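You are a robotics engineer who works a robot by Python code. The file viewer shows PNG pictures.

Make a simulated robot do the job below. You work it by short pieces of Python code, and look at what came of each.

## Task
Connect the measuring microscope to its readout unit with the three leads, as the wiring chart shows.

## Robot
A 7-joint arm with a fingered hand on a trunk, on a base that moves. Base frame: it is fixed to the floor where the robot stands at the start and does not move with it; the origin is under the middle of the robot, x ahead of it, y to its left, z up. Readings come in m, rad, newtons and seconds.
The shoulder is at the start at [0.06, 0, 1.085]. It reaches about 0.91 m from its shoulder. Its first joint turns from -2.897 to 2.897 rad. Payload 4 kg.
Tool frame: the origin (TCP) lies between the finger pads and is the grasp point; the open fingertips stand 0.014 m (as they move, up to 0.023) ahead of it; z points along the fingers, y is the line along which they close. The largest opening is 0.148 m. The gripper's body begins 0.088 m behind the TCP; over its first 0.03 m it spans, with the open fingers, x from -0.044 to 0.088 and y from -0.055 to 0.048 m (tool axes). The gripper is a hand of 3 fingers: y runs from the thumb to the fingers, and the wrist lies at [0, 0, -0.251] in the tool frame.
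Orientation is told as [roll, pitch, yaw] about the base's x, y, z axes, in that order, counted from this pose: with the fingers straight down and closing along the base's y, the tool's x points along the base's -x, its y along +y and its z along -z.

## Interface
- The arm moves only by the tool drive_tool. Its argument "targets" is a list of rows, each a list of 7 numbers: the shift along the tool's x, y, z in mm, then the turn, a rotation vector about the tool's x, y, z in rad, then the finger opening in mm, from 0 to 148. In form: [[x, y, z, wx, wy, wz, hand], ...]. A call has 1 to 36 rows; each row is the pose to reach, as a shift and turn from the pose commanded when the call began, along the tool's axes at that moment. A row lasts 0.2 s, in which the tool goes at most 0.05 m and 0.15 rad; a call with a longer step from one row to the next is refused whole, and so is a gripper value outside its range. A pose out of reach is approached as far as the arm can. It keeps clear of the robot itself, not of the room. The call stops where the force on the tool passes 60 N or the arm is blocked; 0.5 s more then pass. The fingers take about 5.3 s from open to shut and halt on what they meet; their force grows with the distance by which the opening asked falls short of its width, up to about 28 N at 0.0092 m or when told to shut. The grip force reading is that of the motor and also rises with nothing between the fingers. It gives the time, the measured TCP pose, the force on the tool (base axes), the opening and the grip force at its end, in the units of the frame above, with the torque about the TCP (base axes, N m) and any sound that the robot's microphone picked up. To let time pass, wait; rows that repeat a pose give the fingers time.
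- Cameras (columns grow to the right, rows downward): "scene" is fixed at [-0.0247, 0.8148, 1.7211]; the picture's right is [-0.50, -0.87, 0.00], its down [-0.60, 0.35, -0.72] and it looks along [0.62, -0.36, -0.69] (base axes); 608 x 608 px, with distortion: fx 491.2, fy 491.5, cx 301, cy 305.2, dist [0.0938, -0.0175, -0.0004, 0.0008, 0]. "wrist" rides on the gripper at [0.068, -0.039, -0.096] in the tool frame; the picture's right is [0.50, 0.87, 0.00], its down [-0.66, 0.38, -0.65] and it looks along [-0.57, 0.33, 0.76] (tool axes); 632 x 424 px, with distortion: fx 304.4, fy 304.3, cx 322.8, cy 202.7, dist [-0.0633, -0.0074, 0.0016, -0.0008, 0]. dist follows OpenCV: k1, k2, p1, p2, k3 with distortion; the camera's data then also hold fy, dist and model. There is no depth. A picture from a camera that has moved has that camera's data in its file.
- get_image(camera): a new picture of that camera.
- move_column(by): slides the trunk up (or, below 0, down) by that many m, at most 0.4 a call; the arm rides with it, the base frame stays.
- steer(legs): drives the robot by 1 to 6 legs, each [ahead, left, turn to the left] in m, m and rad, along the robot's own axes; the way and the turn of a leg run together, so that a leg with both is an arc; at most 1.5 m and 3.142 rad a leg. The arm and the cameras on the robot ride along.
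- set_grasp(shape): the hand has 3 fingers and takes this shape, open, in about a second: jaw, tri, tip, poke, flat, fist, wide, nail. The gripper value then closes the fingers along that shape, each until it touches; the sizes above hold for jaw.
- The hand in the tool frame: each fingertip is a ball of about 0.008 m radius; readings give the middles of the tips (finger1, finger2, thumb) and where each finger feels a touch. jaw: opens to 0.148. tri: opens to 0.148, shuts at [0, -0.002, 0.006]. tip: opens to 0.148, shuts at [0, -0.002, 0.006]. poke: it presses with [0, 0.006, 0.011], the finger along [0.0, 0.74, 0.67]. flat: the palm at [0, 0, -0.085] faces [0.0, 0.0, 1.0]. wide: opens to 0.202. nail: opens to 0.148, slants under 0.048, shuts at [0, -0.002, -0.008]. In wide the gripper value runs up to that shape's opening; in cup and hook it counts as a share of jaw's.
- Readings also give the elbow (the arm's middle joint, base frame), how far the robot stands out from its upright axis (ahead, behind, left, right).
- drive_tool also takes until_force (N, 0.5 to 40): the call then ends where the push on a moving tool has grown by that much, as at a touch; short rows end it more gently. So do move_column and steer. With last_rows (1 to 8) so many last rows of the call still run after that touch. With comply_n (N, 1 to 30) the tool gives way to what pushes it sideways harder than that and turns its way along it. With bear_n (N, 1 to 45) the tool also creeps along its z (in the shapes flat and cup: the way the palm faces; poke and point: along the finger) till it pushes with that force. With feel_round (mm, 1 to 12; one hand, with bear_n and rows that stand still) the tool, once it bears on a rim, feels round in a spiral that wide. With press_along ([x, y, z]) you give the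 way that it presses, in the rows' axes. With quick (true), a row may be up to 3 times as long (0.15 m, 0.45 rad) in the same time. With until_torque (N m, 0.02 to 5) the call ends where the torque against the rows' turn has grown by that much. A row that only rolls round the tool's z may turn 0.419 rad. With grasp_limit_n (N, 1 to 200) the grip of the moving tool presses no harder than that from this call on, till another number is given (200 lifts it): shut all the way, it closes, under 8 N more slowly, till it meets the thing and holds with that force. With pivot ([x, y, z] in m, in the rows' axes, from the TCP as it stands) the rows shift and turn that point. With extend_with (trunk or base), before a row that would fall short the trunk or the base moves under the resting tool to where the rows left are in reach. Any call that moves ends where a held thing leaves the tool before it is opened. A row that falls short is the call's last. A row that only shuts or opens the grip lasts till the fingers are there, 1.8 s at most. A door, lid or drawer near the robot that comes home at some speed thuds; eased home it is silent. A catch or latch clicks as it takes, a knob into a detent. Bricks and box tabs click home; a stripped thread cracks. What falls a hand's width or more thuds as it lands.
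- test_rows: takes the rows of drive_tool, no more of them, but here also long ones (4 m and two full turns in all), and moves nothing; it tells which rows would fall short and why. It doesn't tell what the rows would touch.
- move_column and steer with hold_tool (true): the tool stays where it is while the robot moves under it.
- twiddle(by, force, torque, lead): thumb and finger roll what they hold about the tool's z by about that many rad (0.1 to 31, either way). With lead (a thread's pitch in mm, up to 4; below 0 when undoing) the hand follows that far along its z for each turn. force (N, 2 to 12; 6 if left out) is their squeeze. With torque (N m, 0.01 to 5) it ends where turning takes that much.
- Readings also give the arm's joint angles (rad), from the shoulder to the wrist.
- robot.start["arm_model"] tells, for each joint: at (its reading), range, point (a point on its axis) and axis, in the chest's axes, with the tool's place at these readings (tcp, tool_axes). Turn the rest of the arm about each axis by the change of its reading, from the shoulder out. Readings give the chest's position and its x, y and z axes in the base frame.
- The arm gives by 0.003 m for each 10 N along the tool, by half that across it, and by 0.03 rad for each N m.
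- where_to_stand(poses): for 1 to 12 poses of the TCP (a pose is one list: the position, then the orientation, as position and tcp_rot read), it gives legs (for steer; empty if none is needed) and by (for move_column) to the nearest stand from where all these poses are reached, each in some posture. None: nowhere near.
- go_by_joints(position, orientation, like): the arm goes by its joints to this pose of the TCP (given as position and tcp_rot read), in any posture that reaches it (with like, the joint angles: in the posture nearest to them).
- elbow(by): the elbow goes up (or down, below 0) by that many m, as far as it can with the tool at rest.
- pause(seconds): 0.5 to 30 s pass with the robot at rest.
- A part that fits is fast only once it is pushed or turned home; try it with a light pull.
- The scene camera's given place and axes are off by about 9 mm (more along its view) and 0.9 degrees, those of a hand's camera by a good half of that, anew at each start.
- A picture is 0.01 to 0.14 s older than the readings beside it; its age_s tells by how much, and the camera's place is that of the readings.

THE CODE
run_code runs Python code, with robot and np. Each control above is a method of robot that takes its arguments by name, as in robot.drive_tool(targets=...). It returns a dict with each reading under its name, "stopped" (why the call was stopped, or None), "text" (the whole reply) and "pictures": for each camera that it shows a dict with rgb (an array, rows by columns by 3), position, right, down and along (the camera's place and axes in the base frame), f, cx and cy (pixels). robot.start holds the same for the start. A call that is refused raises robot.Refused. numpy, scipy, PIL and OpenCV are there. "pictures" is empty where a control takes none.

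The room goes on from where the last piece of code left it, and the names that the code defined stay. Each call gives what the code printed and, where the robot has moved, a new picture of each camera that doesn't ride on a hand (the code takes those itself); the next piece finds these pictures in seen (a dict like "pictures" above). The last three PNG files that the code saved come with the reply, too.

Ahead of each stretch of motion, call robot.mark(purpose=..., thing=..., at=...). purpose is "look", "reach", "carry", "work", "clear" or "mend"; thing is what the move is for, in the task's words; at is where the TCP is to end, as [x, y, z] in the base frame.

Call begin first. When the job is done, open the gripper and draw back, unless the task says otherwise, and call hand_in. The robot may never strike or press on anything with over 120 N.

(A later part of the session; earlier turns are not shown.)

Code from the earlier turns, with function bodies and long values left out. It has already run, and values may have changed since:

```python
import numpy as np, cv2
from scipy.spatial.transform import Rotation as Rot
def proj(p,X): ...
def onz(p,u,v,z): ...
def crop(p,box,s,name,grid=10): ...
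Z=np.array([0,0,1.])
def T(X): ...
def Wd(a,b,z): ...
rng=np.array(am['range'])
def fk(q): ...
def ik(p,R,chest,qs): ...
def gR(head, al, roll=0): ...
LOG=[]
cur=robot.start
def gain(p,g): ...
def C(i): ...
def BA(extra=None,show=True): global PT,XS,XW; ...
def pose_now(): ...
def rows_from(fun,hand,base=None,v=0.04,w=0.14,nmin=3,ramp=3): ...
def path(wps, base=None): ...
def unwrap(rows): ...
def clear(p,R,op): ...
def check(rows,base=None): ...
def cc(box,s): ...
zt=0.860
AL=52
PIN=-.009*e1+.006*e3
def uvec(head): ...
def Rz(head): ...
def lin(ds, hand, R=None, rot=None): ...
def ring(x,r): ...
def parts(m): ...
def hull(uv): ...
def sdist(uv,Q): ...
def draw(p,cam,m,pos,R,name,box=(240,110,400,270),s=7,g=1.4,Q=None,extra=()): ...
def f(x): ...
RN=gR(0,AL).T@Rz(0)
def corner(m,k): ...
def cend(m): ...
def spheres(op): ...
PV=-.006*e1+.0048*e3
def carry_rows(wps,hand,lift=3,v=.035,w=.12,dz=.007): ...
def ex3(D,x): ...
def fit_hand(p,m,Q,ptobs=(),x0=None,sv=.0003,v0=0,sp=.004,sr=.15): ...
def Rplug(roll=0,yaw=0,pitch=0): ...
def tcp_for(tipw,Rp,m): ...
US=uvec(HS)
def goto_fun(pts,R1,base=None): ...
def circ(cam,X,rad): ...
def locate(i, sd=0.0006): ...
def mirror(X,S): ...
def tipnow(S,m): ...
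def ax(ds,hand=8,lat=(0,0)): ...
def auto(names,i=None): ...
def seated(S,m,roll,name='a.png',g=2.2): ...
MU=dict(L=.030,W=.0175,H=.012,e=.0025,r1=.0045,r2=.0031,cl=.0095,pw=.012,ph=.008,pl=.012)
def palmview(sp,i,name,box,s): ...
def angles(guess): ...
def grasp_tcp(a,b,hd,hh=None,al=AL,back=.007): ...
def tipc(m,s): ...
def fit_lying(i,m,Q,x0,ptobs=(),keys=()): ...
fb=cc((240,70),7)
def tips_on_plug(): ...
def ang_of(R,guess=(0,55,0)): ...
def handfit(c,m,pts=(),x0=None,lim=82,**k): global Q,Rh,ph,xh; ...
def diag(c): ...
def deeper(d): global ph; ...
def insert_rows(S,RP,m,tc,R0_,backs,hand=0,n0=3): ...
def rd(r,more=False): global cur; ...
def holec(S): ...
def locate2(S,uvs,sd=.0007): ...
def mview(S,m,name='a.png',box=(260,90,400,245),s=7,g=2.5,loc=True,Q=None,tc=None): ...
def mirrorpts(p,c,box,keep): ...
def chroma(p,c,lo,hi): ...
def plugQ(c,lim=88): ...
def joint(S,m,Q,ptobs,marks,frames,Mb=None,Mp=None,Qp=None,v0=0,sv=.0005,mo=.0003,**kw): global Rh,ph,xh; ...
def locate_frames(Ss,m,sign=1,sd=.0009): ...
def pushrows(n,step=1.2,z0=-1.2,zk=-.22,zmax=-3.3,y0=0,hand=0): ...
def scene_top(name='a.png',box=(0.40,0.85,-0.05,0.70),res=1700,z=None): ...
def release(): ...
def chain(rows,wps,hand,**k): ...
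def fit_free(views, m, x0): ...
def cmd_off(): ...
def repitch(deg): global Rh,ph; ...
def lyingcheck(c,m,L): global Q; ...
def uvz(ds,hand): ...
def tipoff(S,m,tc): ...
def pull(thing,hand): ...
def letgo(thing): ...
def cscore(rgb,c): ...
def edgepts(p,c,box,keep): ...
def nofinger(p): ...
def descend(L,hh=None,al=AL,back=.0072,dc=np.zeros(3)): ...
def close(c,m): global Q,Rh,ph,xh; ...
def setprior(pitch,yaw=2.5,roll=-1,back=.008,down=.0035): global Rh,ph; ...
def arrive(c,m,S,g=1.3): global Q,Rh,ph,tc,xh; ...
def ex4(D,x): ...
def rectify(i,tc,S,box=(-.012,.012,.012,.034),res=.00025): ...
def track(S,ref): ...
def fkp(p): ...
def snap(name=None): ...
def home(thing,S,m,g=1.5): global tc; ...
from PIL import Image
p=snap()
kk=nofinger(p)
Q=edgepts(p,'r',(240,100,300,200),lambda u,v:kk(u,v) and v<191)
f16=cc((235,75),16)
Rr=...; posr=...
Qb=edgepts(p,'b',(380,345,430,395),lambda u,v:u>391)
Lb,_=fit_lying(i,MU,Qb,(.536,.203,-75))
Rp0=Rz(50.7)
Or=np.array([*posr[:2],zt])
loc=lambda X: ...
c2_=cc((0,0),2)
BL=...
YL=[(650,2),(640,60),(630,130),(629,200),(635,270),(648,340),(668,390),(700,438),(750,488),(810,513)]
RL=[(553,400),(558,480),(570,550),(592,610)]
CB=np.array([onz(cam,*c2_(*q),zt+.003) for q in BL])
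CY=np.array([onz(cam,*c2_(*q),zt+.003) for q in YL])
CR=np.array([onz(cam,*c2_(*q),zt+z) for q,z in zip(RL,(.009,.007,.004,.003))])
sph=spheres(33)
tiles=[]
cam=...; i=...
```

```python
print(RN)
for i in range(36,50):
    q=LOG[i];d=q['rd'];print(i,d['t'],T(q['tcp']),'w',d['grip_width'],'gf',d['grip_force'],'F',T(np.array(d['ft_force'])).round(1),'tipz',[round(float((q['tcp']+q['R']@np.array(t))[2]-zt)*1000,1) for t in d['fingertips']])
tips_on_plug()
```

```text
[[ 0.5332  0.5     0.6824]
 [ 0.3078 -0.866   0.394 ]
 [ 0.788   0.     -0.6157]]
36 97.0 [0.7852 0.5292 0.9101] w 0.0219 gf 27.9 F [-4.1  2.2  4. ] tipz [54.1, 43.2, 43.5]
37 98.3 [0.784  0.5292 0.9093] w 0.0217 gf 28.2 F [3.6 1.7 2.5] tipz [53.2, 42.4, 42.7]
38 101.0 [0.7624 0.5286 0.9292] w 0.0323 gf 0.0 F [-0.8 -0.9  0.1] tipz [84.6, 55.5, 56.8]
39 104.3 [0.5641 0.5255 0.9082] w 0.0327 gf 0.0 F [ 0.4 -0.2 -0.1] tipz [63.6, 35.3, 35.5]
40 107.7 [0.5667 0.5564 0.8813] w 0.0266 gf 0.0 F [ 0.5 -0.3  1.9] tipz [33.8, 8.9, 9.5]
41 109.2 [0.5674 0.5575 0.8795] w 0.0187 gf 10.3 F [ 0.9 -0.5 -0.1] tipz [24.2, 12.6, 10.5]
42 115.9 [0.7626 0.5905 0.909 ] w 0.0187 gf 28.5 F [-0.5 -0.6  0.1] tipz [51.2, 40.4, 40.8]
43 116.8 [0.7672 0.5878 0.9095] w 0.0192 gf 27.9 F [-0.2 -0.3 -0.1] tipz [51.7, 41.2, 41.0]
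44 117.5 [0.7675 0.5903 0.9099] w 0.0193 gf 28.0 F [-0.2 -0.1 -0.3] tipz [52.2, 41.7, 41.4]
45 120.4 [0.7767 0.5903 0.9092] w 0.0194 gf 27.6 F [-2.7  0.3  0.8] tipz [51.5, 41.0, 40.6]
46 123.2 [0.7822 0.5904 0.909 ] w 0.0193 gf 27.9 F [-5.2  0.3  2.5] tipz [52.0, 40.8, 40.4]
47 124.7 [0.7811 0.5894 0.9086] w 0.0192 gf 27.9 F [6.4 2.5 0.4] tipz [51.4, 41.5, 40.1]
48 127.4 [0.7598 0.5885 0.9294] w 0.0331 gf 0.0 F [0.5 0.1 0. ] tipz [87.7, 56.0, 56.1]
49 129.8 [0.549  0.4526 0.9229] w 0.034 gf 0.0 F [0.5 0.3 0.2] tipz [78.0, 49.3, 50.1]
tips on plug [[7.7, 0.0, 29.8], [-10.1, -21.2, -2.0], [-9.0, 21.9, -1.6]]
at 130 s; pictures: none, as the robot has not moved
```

```python
def grasp_diag(pos,hd,roll,al=AL,back=.007,dz=0):
    Rg=gR(hd,al,roll);return pos-back*uvec(hd)+dz*Z-Rg@PIN,Rg
def rowto(p1,R1,h):
    p0,R0_=pose_now();return [float(x) for x in[*(R0_.T@(p1-p0)*1000),*Rot.from_matrix(R0_.T@R1).as_rotvec(),h]]
tg,Rg=grasp_diag(posr,50.7,-4.6);hv=tg-.042*Rg[:,2];print(T(tg),T(hv))
an=angles([0,52,0])
rows=unwrap(rows_from(path([[0,0,0,*an],[*T(hv),50.7,AL,-4.6]]),33,v=.035,w=.13));check(rows);print(len(rows),robot.test_rows(targets=rows)['text'])
S=PT['mX']
chest=pose_now()[0]-fk(cur['joint angles'])[0];print('chest',chest)
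for lean in(52,60):
  for ro in(0,41,48):
    R1=gR(0,lean,ro);p1=S-.022*US-R1@PV
    print(lean,ro,clear(p1,R1,26),clear(p1,R1,36)['table'],ik(p1,R1,chest,np.array([-0.23,0.707,0.5,1.6,-1.829,1.023,2.6]))[0].round(2),robot.test_rows(targets=[rows[-1],rowto(p1,R1,20)])['text'].split('\n')[0])
print(rng)
```

```text
[0.5708 0.4552 0.8804] [0.5515 0.4282 0.9062]
clearance {'table': (0.023, 12, 8), 'chart': (0.0884, 9, 8), 'readout': (0.227, 6, 1), 'micro': (0.2321, 6, 0)}
9 every row is in reach
fingertips at the last pose, as now bent (base frame): [[0.475, 0.538, 0.921], [0.48, 0.509, 0.891], [0.443, 0.529, 0.895]]
chest [0.0387 0.3124 0.9151]
52 0 {'table': (0.0253, 13), 'chart': (0.3263, 65), 'readout': (0.162, 9), 'micro': (-0.0039, 6)} (0.0233, 13) [-0.86  0.72  0.02  1.23 -0.98  0.67  2.38] every row is in reach
52 41 {'table': (0.0071, 18), 'chart': (0.3506, 9), 'readout': (0.1721, 11), 'micro': (-0.0039, 6)} (0.0031, 18) [-1.    1.07  0.01  0.7  -1.13  1.24  1.83] would fall short: row 2 (row 2: joint 7 at its end (1 is at the shoulder); short by 0.16 m and 0.593 rad; another posture of the arm reaches the last pose; with extend_with the robot looks for a place from which the rows are in reach)
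52 48 {'table': (0.0041, 16), 'chart': (0.3549, 9), 'readout': (0.1747, 11), 'micro': (-0.0039, 6)} (0.0002, 18) [-1.01  1.15  0.01  0.58 -1.18  1.32  1.73] would fall short: row 2 (row 2: joint 7 at its end (1 is at the shoulder); short by 0.157 m and 0.628 rad; another posture of the arm reaches the last pose; with extend_with the robot looks for a place from which the rows are in reach)
60 0 {'table': (0.0242, 12), 'chart': (0.3262, 65), 'readout': (0.1625, 9), 'micro': (-0.0008, 6)} (0.0221, 12) [-0.89  0.7   0.01  1.36 -1.34  0.63  2.74] every row is in reach
60 41 {'table': (0.004, 16), 'chart': (0.3467, 9), 'readout': (0.1704, 11), 'micro': (-0.0008, 6)} (0.001, 18) [-1.    0.95  0.01  1.   -1.33  1.1   2.07] every row is in reach
60 48 {'table': (-0.0003, 16), 'chart': (0.3504, 9), 'readout': (0.1727, 11), 'micro': (-0.0008, 6)} (-0.0032, 16) [-1.01  0.99  0.01  0.94 -1.36  1.16  1.97] every row is in reach
[[-2.8623  2.8623]
 [-1.4661  2.0595]
 [-2.5656  2.5656]
 [ 0.0349  2.5656]
 [-2.8623  2.8623]
 [-2.0071  2.0071]
 [-3.002   3.002 ]]
at 130 s; pictures: scene
```

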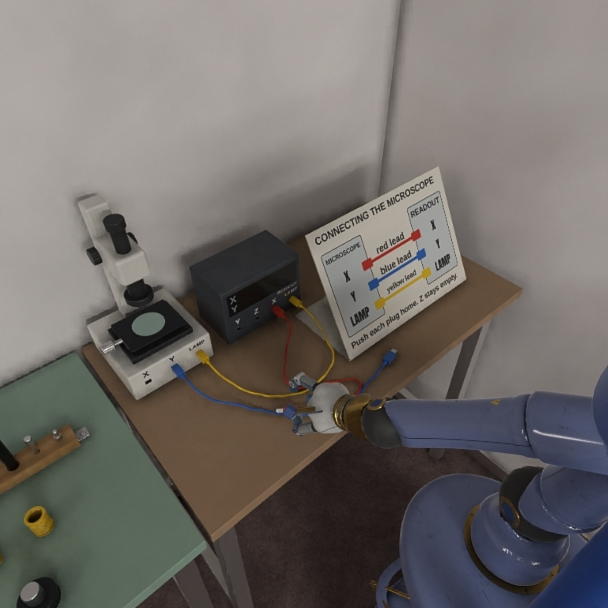

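```python
for i in range(6,15):
    q=LOG[i];d=q['rd'];print(i,d['t'],T(q['tcp']),np.round(ang_of(q['R']),1),'w',d['grip_width'],'F',T(np.array(d['ft_force'])).round(1),clear(q['tcp'],q['R'],d['grip_width']*1000)['table'],d['joint angles'])
for grp in[(26,27,29),(30,31,32),(39,)]:
    V=[]
    for i in grp:
        u,v=proj(C(i),posr)[0].astype(int);k=nofinger(LOG[i]);ve=proj(C(i),posr-.022*Rr[:,0])[0][1]
        Qi=edgepts(LOG[i],'r',(u-75,max(0,v-70),u+40,min(424,v+60)),lambda a,b:k(a,b) and b>2 and (i==39 or b<v-4))
        V.append((C(i),Qi,[]))
    x0=[.568,.490,zt+.01,50,0,45] if grp[0]<39 else [.574,.46,zt+.01,50,0,45]
    pos,R,x=fit_free(V,MU,x0)
    u,v=proj(C(i),pos)[0].astype(int)
    draw(LOG[i],C(i),MU,pos,R,{29:'a.png',32:'b.png',39:'c.png'}[i],box=(u-50,max(0,v-50),u+50,max(0,v-50)+100),s=7,Q=Qi)
```

```text
6 17.8 [ 0.5159 -0.1613  0.8803] [-88.1  52.2  -0. ] w 0.0153 F [-0.5  0.5  0.8] (0.0037, 13) [0.01, 0.438, -0.529, 1.871, -1.089, 0.541, 2.847]
7 19.6 [ 0.5145 -0.1618  0.8795] [-88.1  46.5  -0.2] w 0.0152 F [0.1 0.4 7.7] (0.003, 13) [0.129, 0.417, -0.422, 1.812, -0.887, 0.567, 2.609]
8 25.6 [0.7309 0.3262 0.9234] [-0.3 48.8 41.5] w 0.0159 F [-0.5 -0.2  0.4] (0.034, 18) [-0.421, 0.328, 0.143, 1.929, -1.541, 0.787, 2.229]
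9 27.8 [0.7686 0.2725 0.9049] [-4.8 59.  50.1] w 0.0154 F [-0.5  0.7  0.6] (0.0061, 16) [-0.377, 0.443, 0.056, 1.963, -1.988, 0.81, 2.517]
10 32.1 [0.7779 0.2762 0.9061] [-3.8 59.4 49. ] w 0.0161 F [-2.7  2.6 -0.5] (0.0063, 16) [-0.361, 0.45, 0.059, 1.943, -2.019, 0.775, 2.538]
11 35.0 [0.7934 0.281  0.9057] [-3.5 59.3 48.9] w 0.0138 F [-2.5  9.2 -5.2] (0.0074, 16) [-0.36, 0.483, 0.061, 1.887, -1.998, 0.761, 2.506]
12 37.0 [0.757  0.3025 0.915 ] [-4.  59.7 49. ] w 0.0303 F [0.2 0.2 0.6] (0.0103, 16) [-0.408, 0.407, 0.089, 1.988, -1.951, 0.833, 2.51]
13 41.7 [ 0.5374 -0.0299  0.9075] [-89.3  52.    0.1] w 0.0324 F [-0.   0.9  0.4] (0.0263, 20) [-0.049, 0.258, -0.201, 1.977, -1.107, 0.918, 3.007]
14 45.4 [ 0.542  -0.0632  0.8809] [-87.8  52.   -0.2] w 0.0268 F [0.1 1.2 1.5] (0.0007, 13) [-0.161, 0.356, -0.431, 1.962, -1.103, 0.749, 3.0]
free [0.5301 0.4463 0.8718] head,pitch,roll [85.6 10.  41.4] bias 2.6 low 0.2 cost 420.8 163
free [0.5658 0.4793 0.8343] head,pitch,roll [  5.2 -47.7  64.8] bias -4.2 low -42.1 cost 124.2 128
free [0.5549 0.4697 0.873 ] head,pitch,roll [122.   18.9  69.1] bias -9.3 low -0.0 cost 517.2 75
at 130 s; pictures: a.png, b.png, c.png
```

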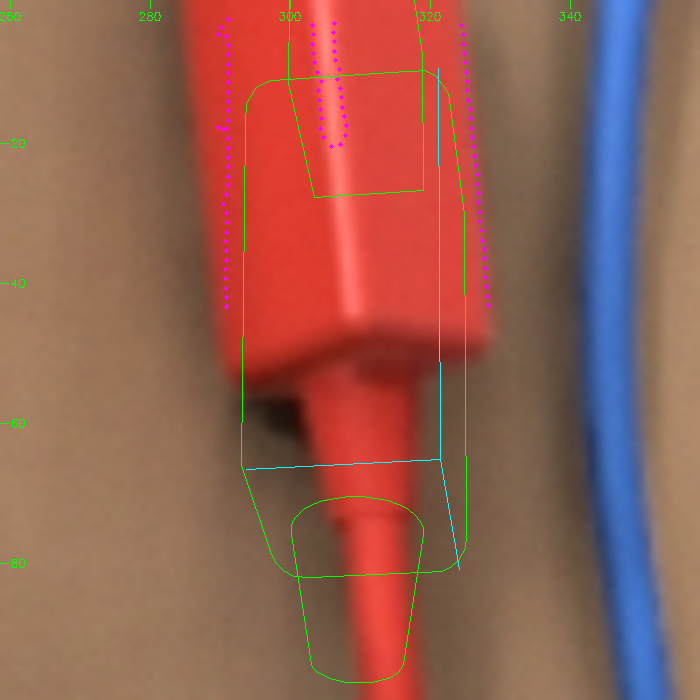

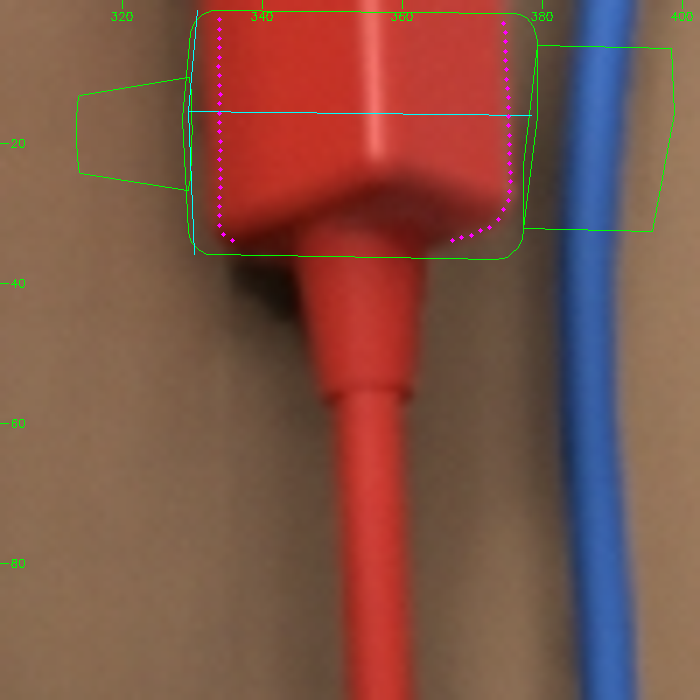

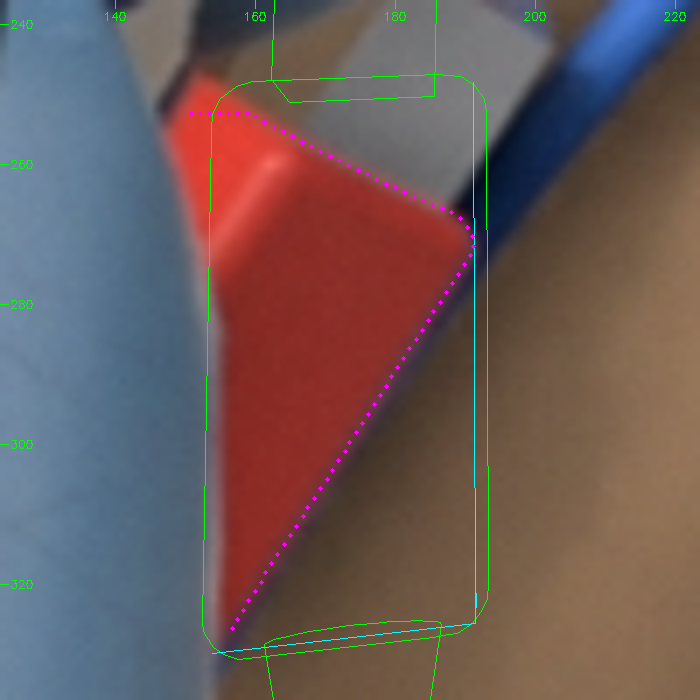

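```python
for i,box,cen,ce,nm in[(29,(270,0,338,85),(306,22),(312,73),'a.png'),(32,(320,0,383,70),(354,3),(355,54),'b.png'),(39,(135,235,205,335),(155,290),None,'c.png')]:
    k=nofinger(LOG[i])
    Qi=edgepts(LOG[i],'r',box,lambda a,b:(k(a,b) or a>165) and b>2 and (ce is None or (b<ce[1]-3 and (abs(a-cen[0])>10 or b>ce[1]-18))))
    X=T(onz(C(i),*cen,zt+.01))
    for hd in((85,) if i<39 else(70,90)):
        pos,R,x=fit_free([(C(i),Qi,[(cend(MU),ce)] if ce else [])],MU,[*X,hd,0,45])
    u,v=cen
    draw(LOG[i],C(i),MU,pos,R,nm,box=(u-50,max(0,v-70),u+60,max(0,v-70)+120),s=6,Q=Qi)
```

```text
free [0.528  0.4586 0.8709] head,pitch,roll [103.2  -1.4 -11.9] bias -0.5 low 2.6 cost 7.7 112
free [0.4905 0.4308 0.9064] head,pitch,roll [83.8 14.3 38.7] bias -5.8 low 34.0 cost 52.6 83
free [0.5484 0.4633 0.8727] head,pitch,roll [92.5  3.3 43.4] bias 0.2 low 2.4 cost 18.4 76
free [0.5494 0.4631 0.8707] head,pitch,roll [92.5  3.3 43.9] bias 0.4 low 0.4 cost 20.5 76
at 130 s; pictures: a.png, b.png, c.png
```

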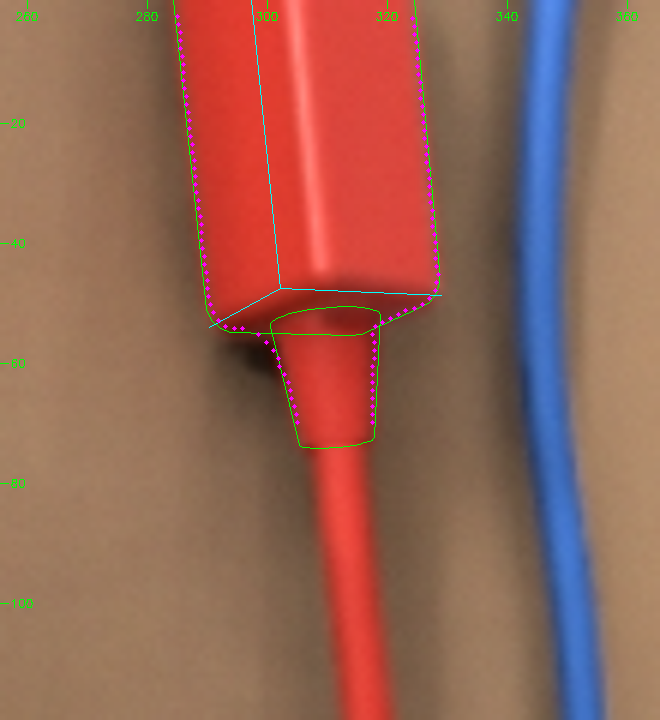

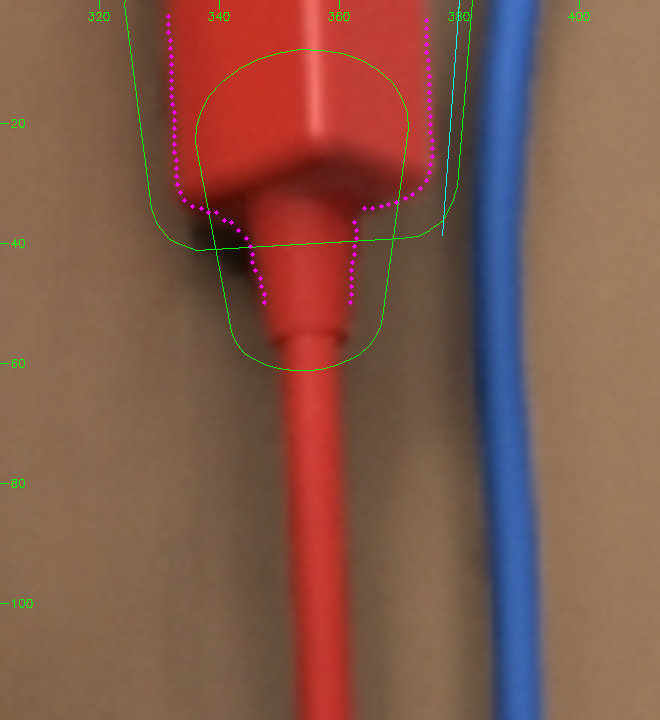

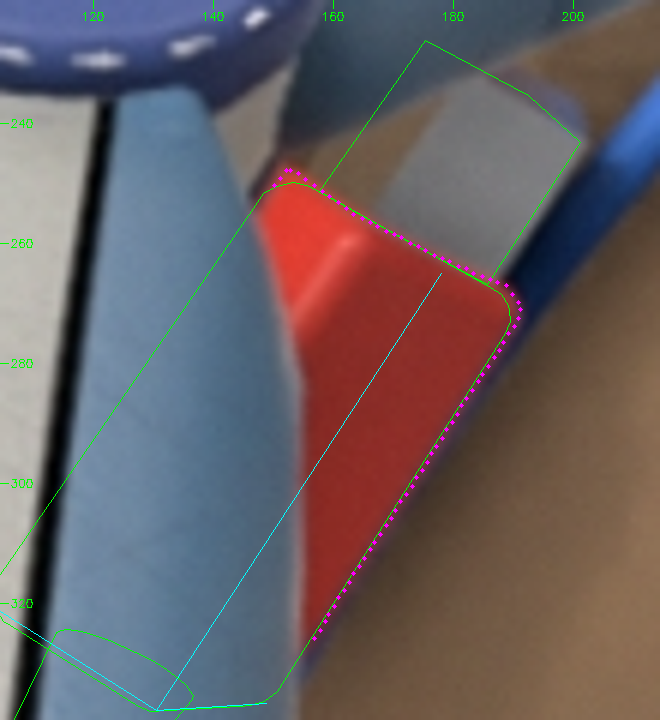

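```python
tg,Rg=grasp_diag(posr,50.7,-5.5);hv=tg-.040*Rg[:,2]
an=angles([0,52,0])
rows=unwrap(rows_from(path([[0,0,0,*an],[*T(hv),50.7,AL,-5.5]]),34,v=.035,w=.13));assert check(rows)>.004
robot.mark(purpose='reach',thing='free plug of the red lead',at=list(tg))
r=robot.drive_tool(targets=rows);rd(r);p=snap();print('elbow',T(np.array(cur['elbow'])))
crop(gain(p,1.3),(0,0,632,424),2,'c.png',50)
crop(gain(p,1.2),(240,70,400,230),7,'b.png',10)
```

```text
clearance {'table': (0.0211, 12, 8), 'chart': (0.0879, 9, 8), 'readout': (0.2262, 5, 3), 'micro': (0.2316, 6, 1)}
t 132.0 stop None T [0.5518 0.4291 0.9044] F(a,b,z) [-0.4  0.3 -0.4] tq [0.03, 0.01, 0.0] w 0.0346 gf 0.1
   fingertips: [[0.0208, 0.0118, 0.0062], [-0.0213, 0.0121, 0.006], [0.0006, -0.0258, 0.0053]]
   joint angles: [0.127, -0.038, 0.232, 2.36, -1.812, -0.775, 2.288]
pic 50
elbow [0.178  0.2894 1.2525]
at 132 s; pictures: scene, c.png, b.png
```

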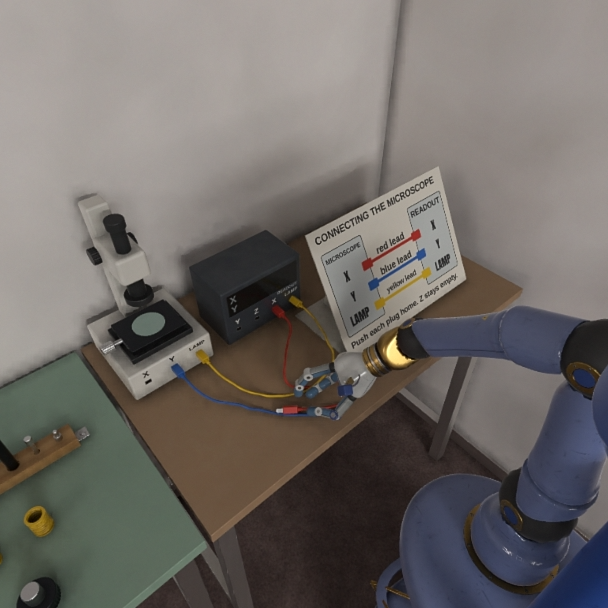

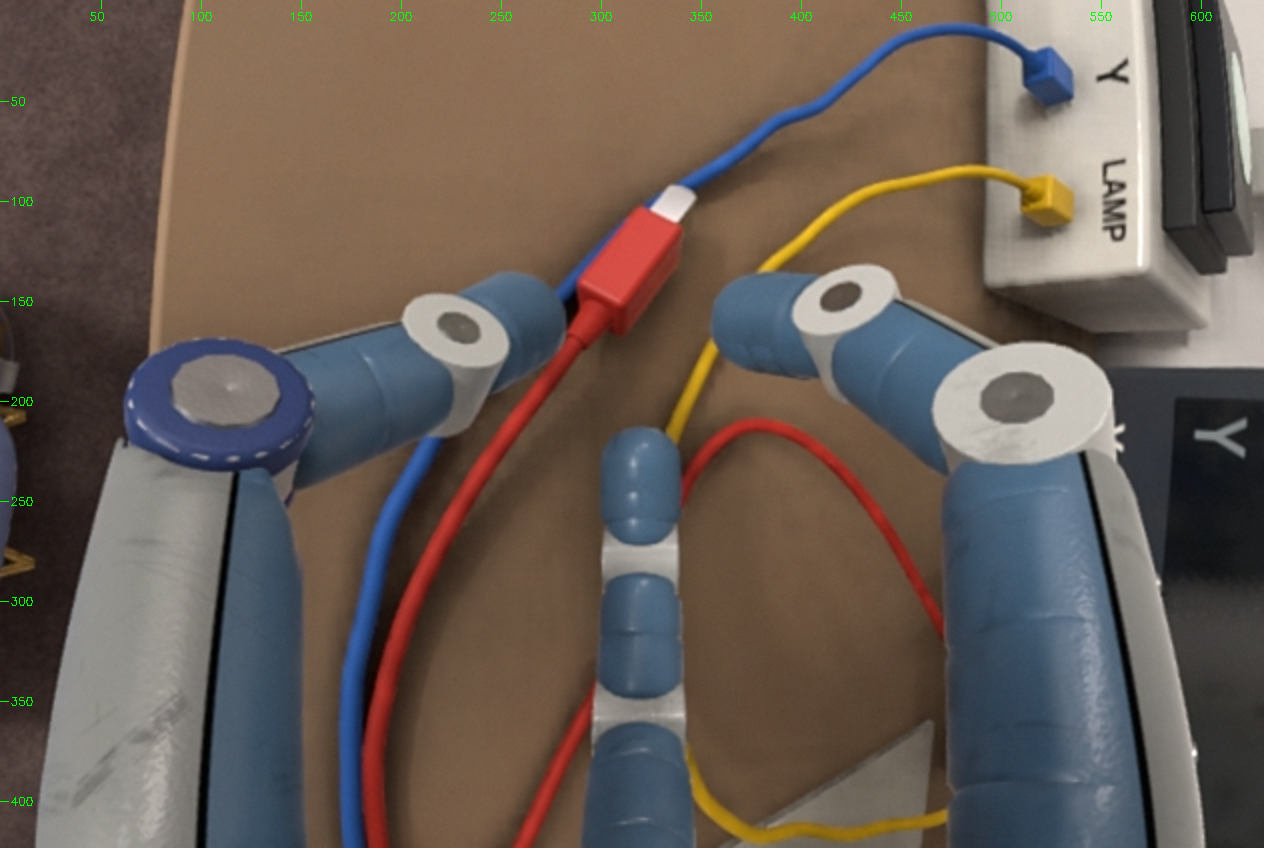

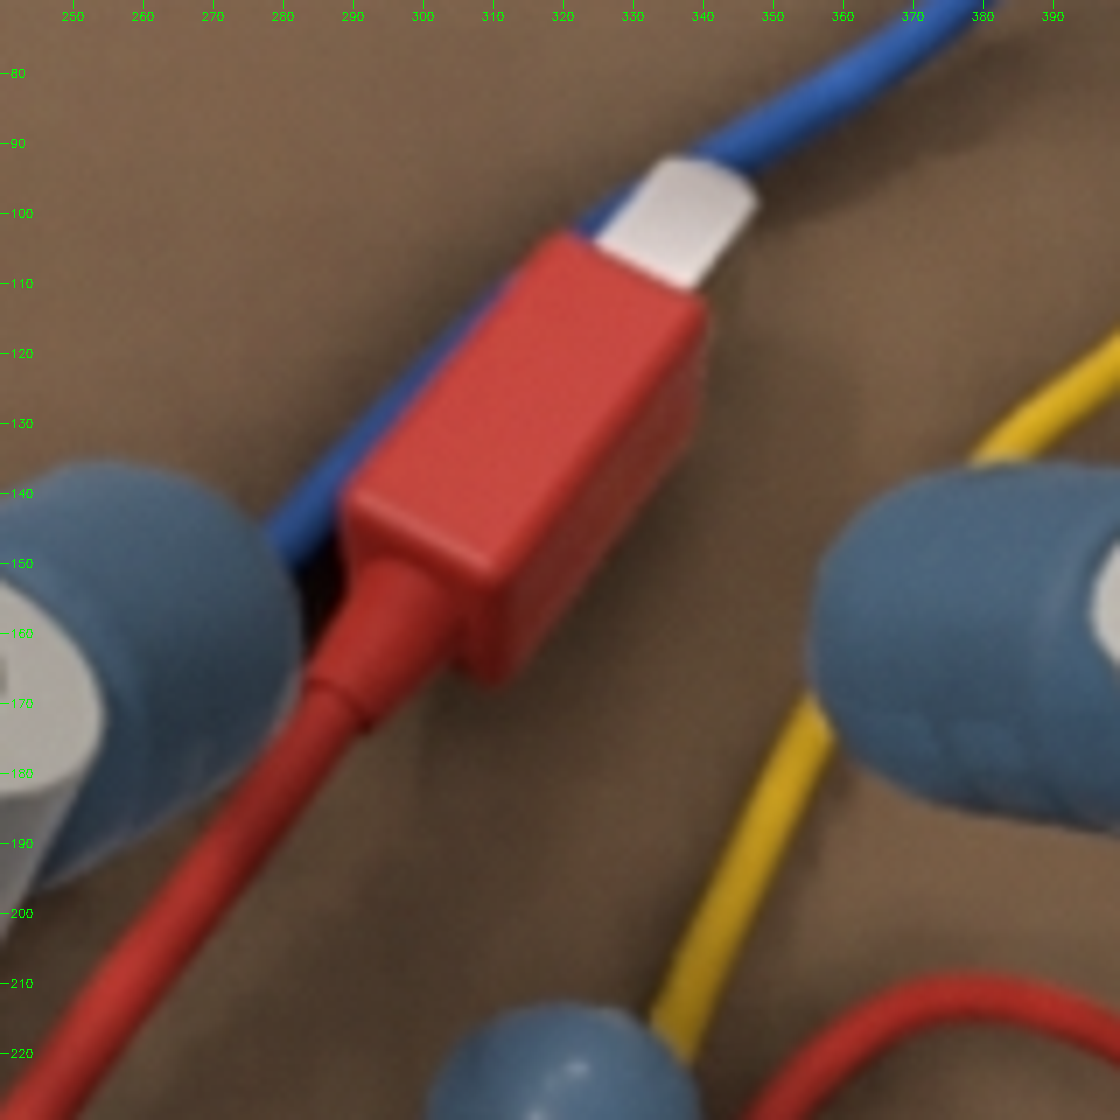

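```python
k49=nofinger(LOG[49]);Q49=edgepts(LOG[49],'r',(240,100,300,200),lambda u,v:k49(u,v) and v<191)
xt=MU['L']/2+MU['pl']
pts49=[((xt,.006,-.004),f16(330,285)),((xt,.006,.004),f16(590,255))]
kk=nofinger(p);Q=edgepts(p,'r',(275,95,350,185),lambda u,v:kk(u,v) and v-.6*u<-5)
pts=[((xt,.006,-.004),fb(660,160)),((xt,.006,.004),fb(759,203)),(cend(MU),fb(338,705))]
pos1,R1_,x1=fit_free([(C(50),Q,pts)],MU,[.574,.4605,zt+.0097,50,0,45])
pos,R,x=fit_free([(C(49),Q49,pts49),(C(50),Q,pts)],MU,[.574,.4605,zt+.0097,50,0,45])
draw(p,C(50),MU,pos,R,'a.png',box=(265,80,365,185),s=10,g=1.3,Q=Q)
posr,Rr,xr=pos,R,x
an=angles([50,52,-5]);print(an)
R1=gR(0,59,39);p1=S-.04*US-R1@PV
for mid in([[.58,.48,.925,25,54,0],[.63,.54,.93,5,56,10]],[[.62,.53,.93,35,54,5]],[[.62,.53,.93,20,58,15]],[[.62,.53,.93,20,50,5]]):
    rows=unwrap(rows_from(path([[0,0,0,*an],*mid,[.725,.64,.92,0,59,39],[*T(p1),0,59,39]]),26,v=.03,w=.11));check(rows);print(len(rows),robot.test_rows(targets=rows)['text'].split('\n')[0][:300])
```

```text
free [0.5723 0.4607 0.8721] head,pitch,roll [50.9  2.  44.4] bias -0.2 low 2.1 cost 56.0 123
free [0.5731 0.461  0.8712] head,pitch,roll [50.8  1.3 45. ] bias -0.1 low 1.3 cost 72.9 199
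[np.float64(50.17692619220304), np.float64(51.808132983757766), np.float64(-5.7129110047588565)]
clearance {'table': (0.0059, 16, 16), 'chart': (0.0947, 9, 0), 'readout': (0.1722, 13, 10), 'micro': (0.0168, 6, 16)}
17 every row is in reach
clearance {'table': (0.0059, 16, 15), 'chart': (0.0973, 9, 0), 'readout': (0.1694, 12, 7), 'micro': (0.0168, 6, 15)}
16 every row is in reach
clearance {'table': (0.0059, 16, 15), 'chart': (0.0953, 9, 0), 'readout': (0.1727, 13, 9), 'micro': (0.0168, 6, 15)}
16 every row is in reach
clearance {'table': (0.0059, 16, 15), 'chart': (0.0963, 9, 0), 'readout': (0.174, 13, 9), 'micro': (0.0168, 6, 15)}
16 would fall short: row 6, 7, 8, 9, 10, 11, 12, 13, 14, 15, 16 (row 6: the arm would meet the robot's body; short by 0.011 m and 0.052 rad; another posture of the arm reaches the last pose; with extend_with the robot looks for a place from which the rows are in reach)
at 132 s; pictures: scene, a.png
```

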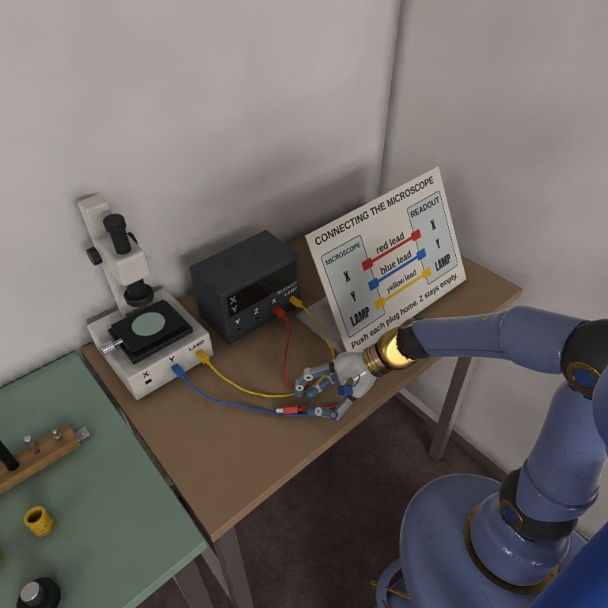

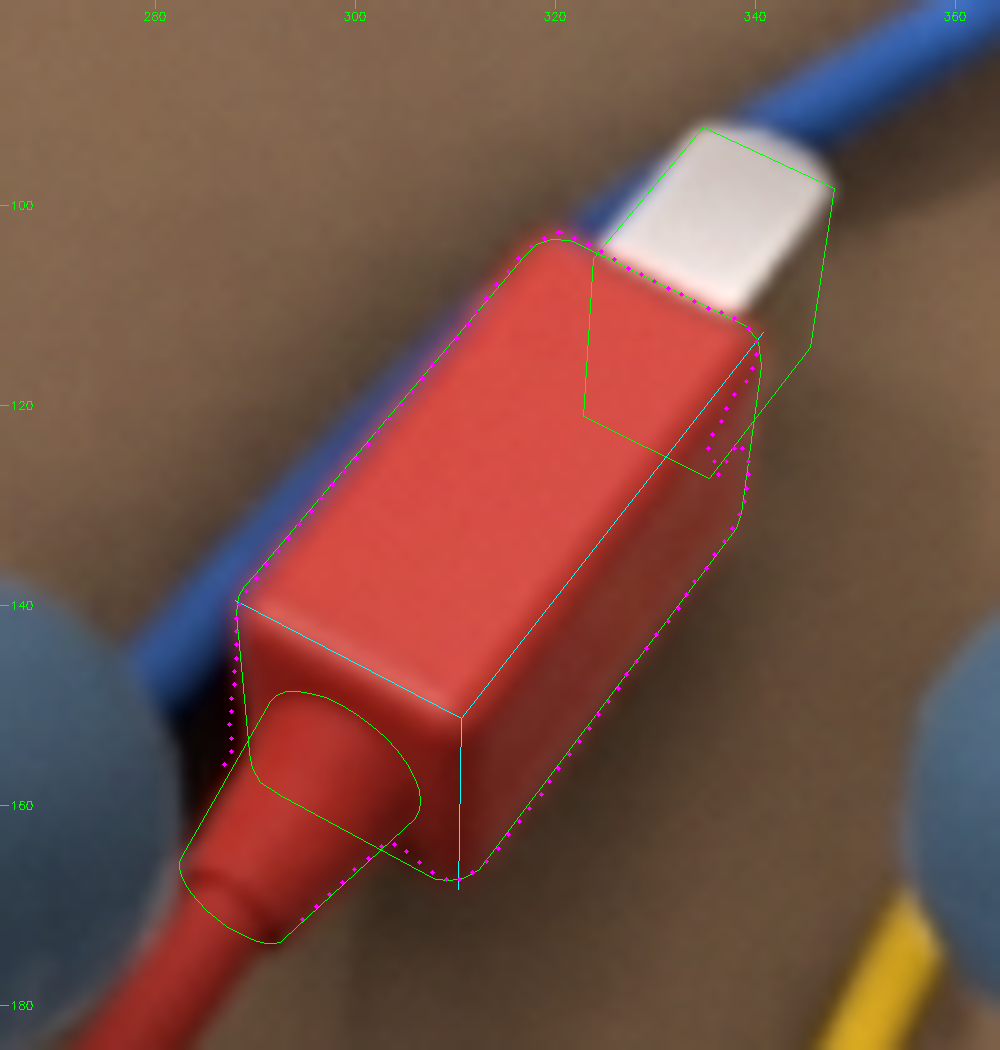

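```python
posr=Wd(.5735,.4607,zt+.0106);hd=50.8
tg,Rg=grasp_diag(posr,hd,-6,back=.007,dz=.0027);dc=.5*cmd_off()
p0,R0_=pose_now();p0=p0+dc;base=(p0,R0_)
rows=rows_from(goto_fun([tg+[0,0,.014]-.008*uvec(hd),tg+[0,0,.003]],Rg,base),34,base,v=.005,w=.03,ramp=1);check(rows,base)
for z in np.arange(.002,-.0041,-.0007): rows.append([*(float(x) for x in R0_.T@(tg+[0,0,z]-p0)*1000),*rows[-1][3:6],31.])
r=robot.drive_tool(targets=rows,until_force=2.5);rd(r);p=snap();print('aim',T(tg),'is',T(p['tcp']),Rot.from_matrix(p['R']@Rg.T).as_rotvec(degrees=True))
i=len(LOG)-1;kk=nofinger(p);Q=edgepts(p,'r',(250,120,365,245),lambda u,v:kk(u,v) and v-.5*u<72 and u<346 and not(u<298 and v<204))
pos,R,x=fit_free([(C(i),Q,[])],MU,[*T(posr),hd,0,45])
draw(p,C(i),MU,pos,R,'a.png',Q=Q);draw(p,C(i),MU,posr,Rr,'b.png')
for ps in(pos,posr): print('tips',[(Rz(hd).T@(p['tcp']+p['R']@np.array(t)-ps)*1000).round(1) for t in cur['fingertips']])
```

```text
commanded minus measured [-0.6758  0.0474  0.8054]
clearance {'table': (0.003, 12, 7), 'chart': (0.091, 9, 0), 'readout': (0.2105, 12, 7), 'micro': (0.2132, 5, 7)}
t 136.5 stop stopped in row 17: the force on the tool changed by as much as was asked; the commanded pose now lies on the row's line, as far along as the tool got T [0.569  0.4545 0.881 ] F(a,b,z) [-0.3  1.   2.8] tq [-0.04, 0.0, 0.03] w 0.0302 gf 0.1
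   fingertips: [[0.0197, 0.0115, 0.0067], [-0.0202, 0.0124, 0.0048], [0.0007, -0.0234, 0.0064]]
   touch: [-, [-0.0258, 0.0111, 0.0119], -]
   joint angles: [0.079, 0.063, 0.279, 2.334, -1.707, -0.682, 2.204]
pic 51
aim [0.5705 0.4552 0.884 ] is [0.5702 0.454  0.8817] [-0.4056 -0.2558 -0.3431]
free [0.5682 0.4615 0.8751] head,pitch,roll [54.4  1.5 58. ] bias -1.9 low 5.1 cost 62.3 94
tips [array([14.8, -7.9, 20.3]), array([ -7.9, -25.9,  -7.2]), array([-6.3, 15.4, -4. ])]
tips [array([12.1, -3.3, 24.8]), array([-10.6, -21.3,  -2.8]), array([-9. , 20. ,  0.4])]
at 136 s; pictures: scene, a.png, b.png
```

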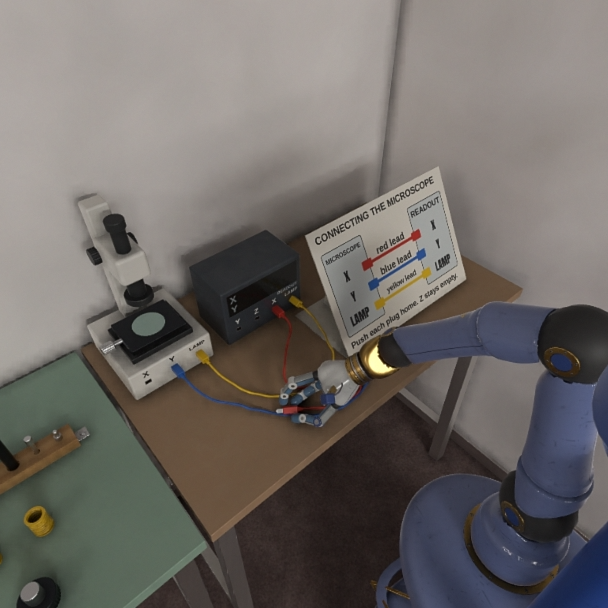

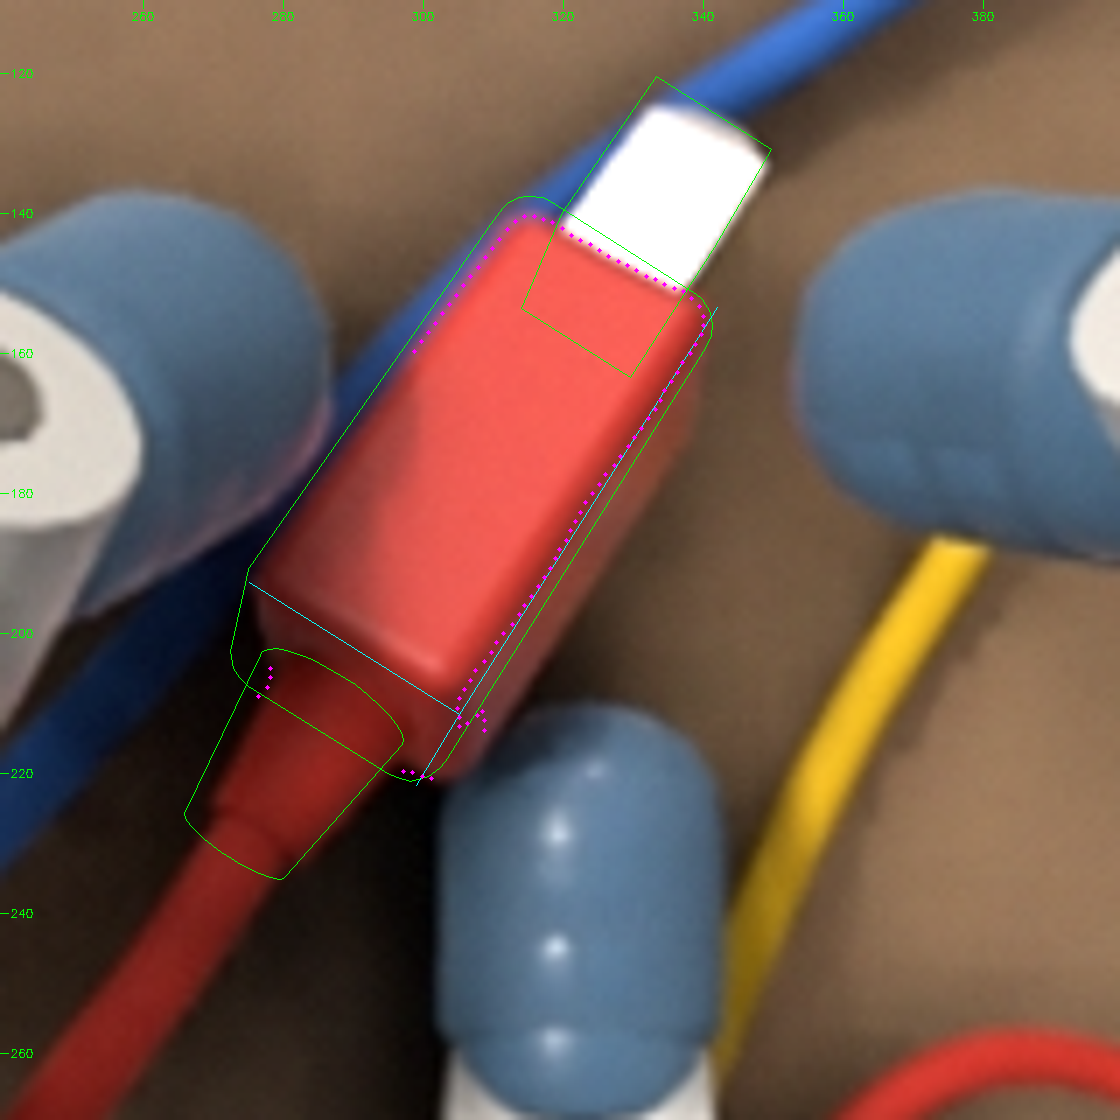

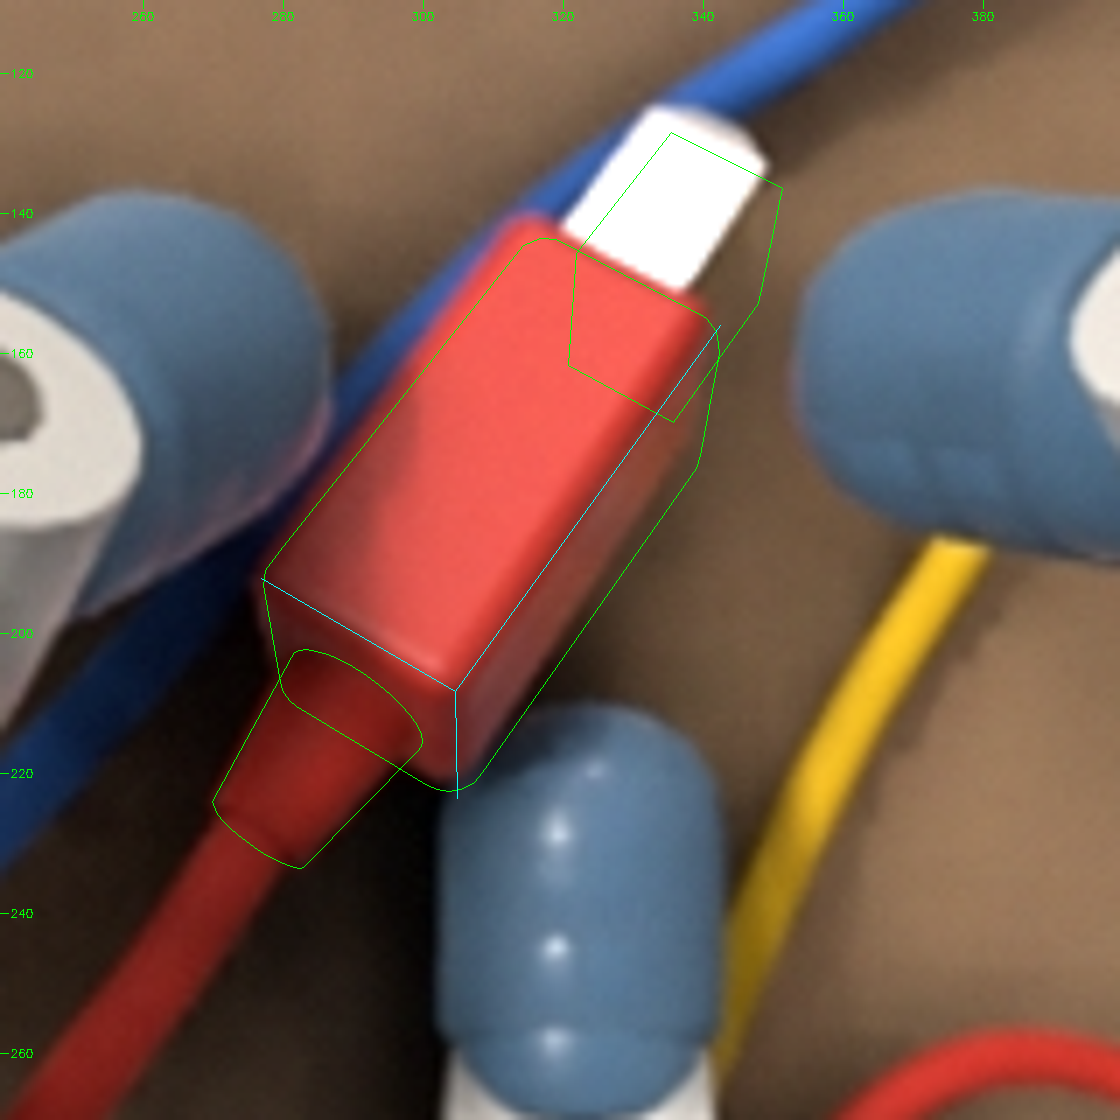

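```python
fd=cc((240,110),7)
Q=np.array([fd(*q) for q in[(505,225),(470,275),(440,320),(400,372),(360,430),(310,498),(262,565),(530,214),(560,228),(620,258),(685,292),(705,325),(701,380),(696,425),(640,512),(600,572),(560,632),(500,722),(450,782),(256,610),(262,645),(240,745),(218,800),(370,795),(320,845)]])
pts=[((xt,.006,-.004),fd(648,107)),((xt,.006,.004),fd(768,165)),(cend(MU),fd(252,845))]
pos,R,x=fit_free([(C(i),Q,pts)],MU,[*T(posr),hd,0,45])
draw(p,C(i),MU,pos,R,'a.png',Q=Q,g=1.8)
d=pos-C(i)['position'];ps2=pos+d*(zt+.0106-pos[2])/d[2];print(T(ps2))
for ps in(pos,ps2): print('tips',[(Rz(x[3]*1000).T@(p['tcp']+p['R']@np.array(t)-ps)*1000).round(1) for t in cur['fingertips']])
print(angles([50,52,-6]));dc=cmd_off()
```

```text
free [0.5712 0.4611 0.8724] head,pitch,roll [53.2  1.8 47.9] bias -0.1 low 2.4 cost 6.9 32
[0.5726 0.4613 0.8706]
tips [array([13. , -5.9, 22.9]), array([-10.5, -22.9,  -4.6]), array([-7.1, 18.3, -1.4])]
tips [array([12.1, -4.9, 24.8]), array([-11.4, -21.9,  -2.8]), array([-8. , 19.3,  0.4])]
[np.float64(50.43351556729125), np.float64(51.76797132120067), np.float64(-5.579729843410563)]
commanded minus measured [-0.0172  1.9679  0.5862]
at 136 s; pictures: scene, a.png
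```

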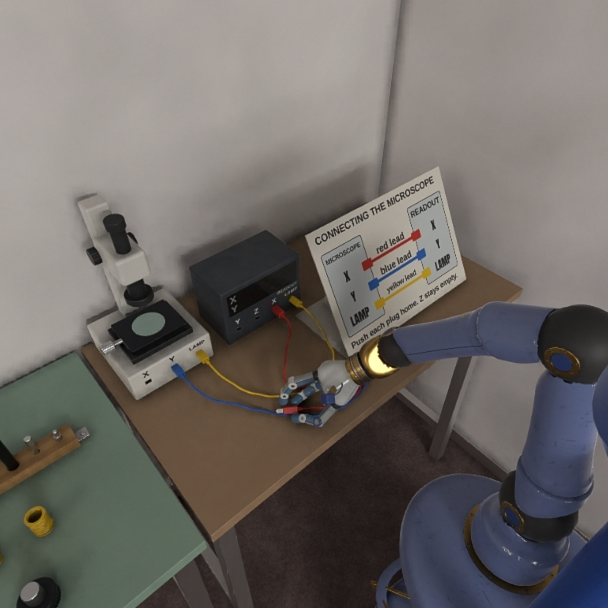

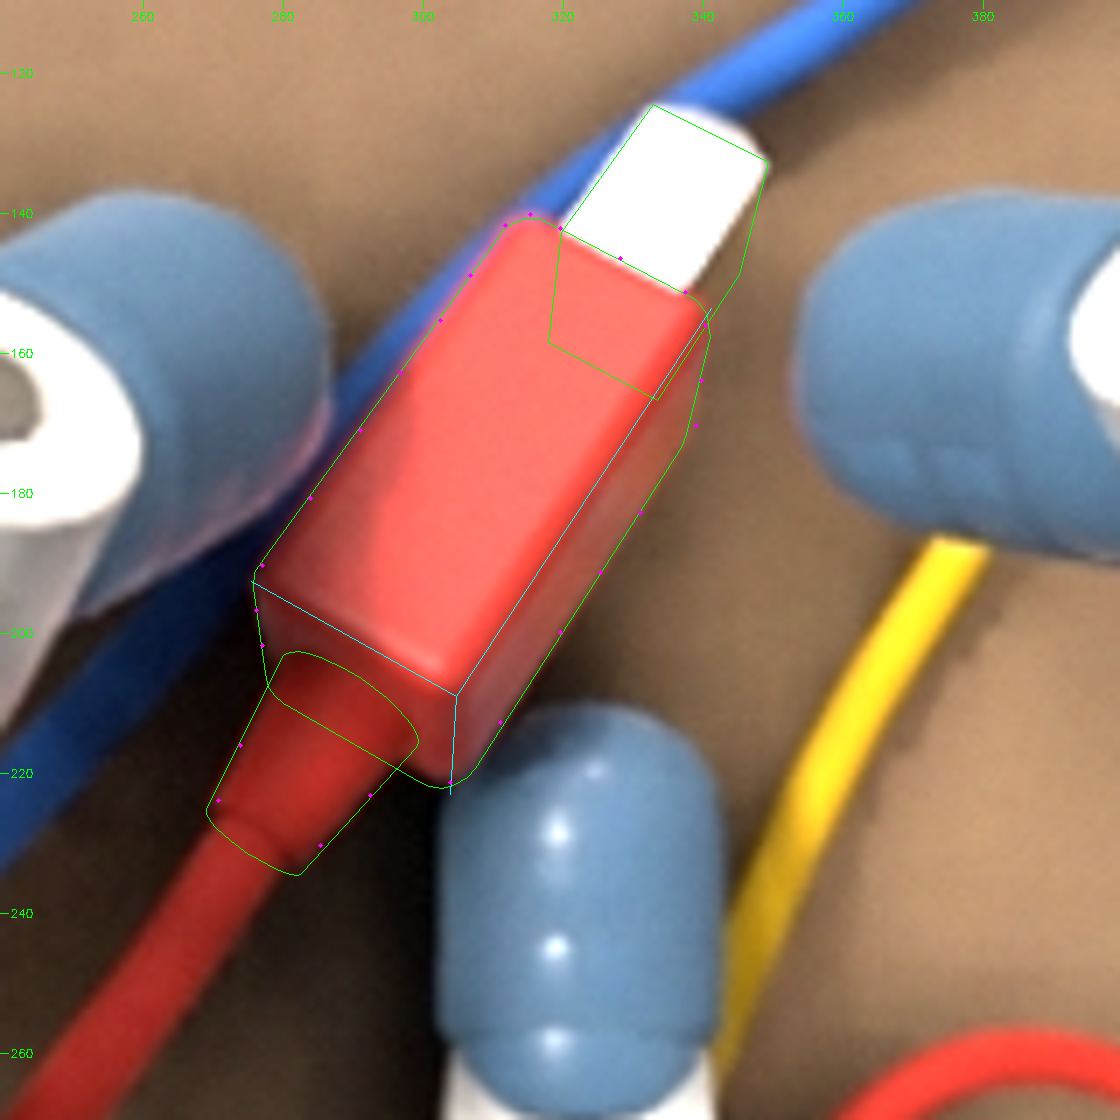

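```python
d=T(Rz(53)@np.array([.8,1.0,.4]));w=np.radians(2.5)*Z
r=robot.drive_tool(targets=lin([d,d,d,d],[31,27,24,21],rot=[w]*4));rd(r);p=snap()
crop(gain(p,1.6),(240,110,400,270),7,'b.png',10)
```

```text
t 138.1 stop None T [0.5687 0.4558 0.8834] F(a,b,z) [-0.2 -0.4 -0.5] tq [-0.01, 0.04, 0.01] w 0.0197 gf 0.1
   mean force: [-0.24, -0.18, 0.08]
   fingertips: [[0.0118, 0.0074, 0.0044], [-0.0137, 0.0098, 0.0043], [-0.0001, -0.0177, 0.0062]]
   touch: [-, [-0.0101, 0.0042, 0.004], [-0.0037, -0.0122, 0.0071]]
   joint angles: [0.084, 0.082, 0.274, 2.309, -1.756, -0.723, 2.211]
pic 52
at 138 s; pictures: scene, b.png
```

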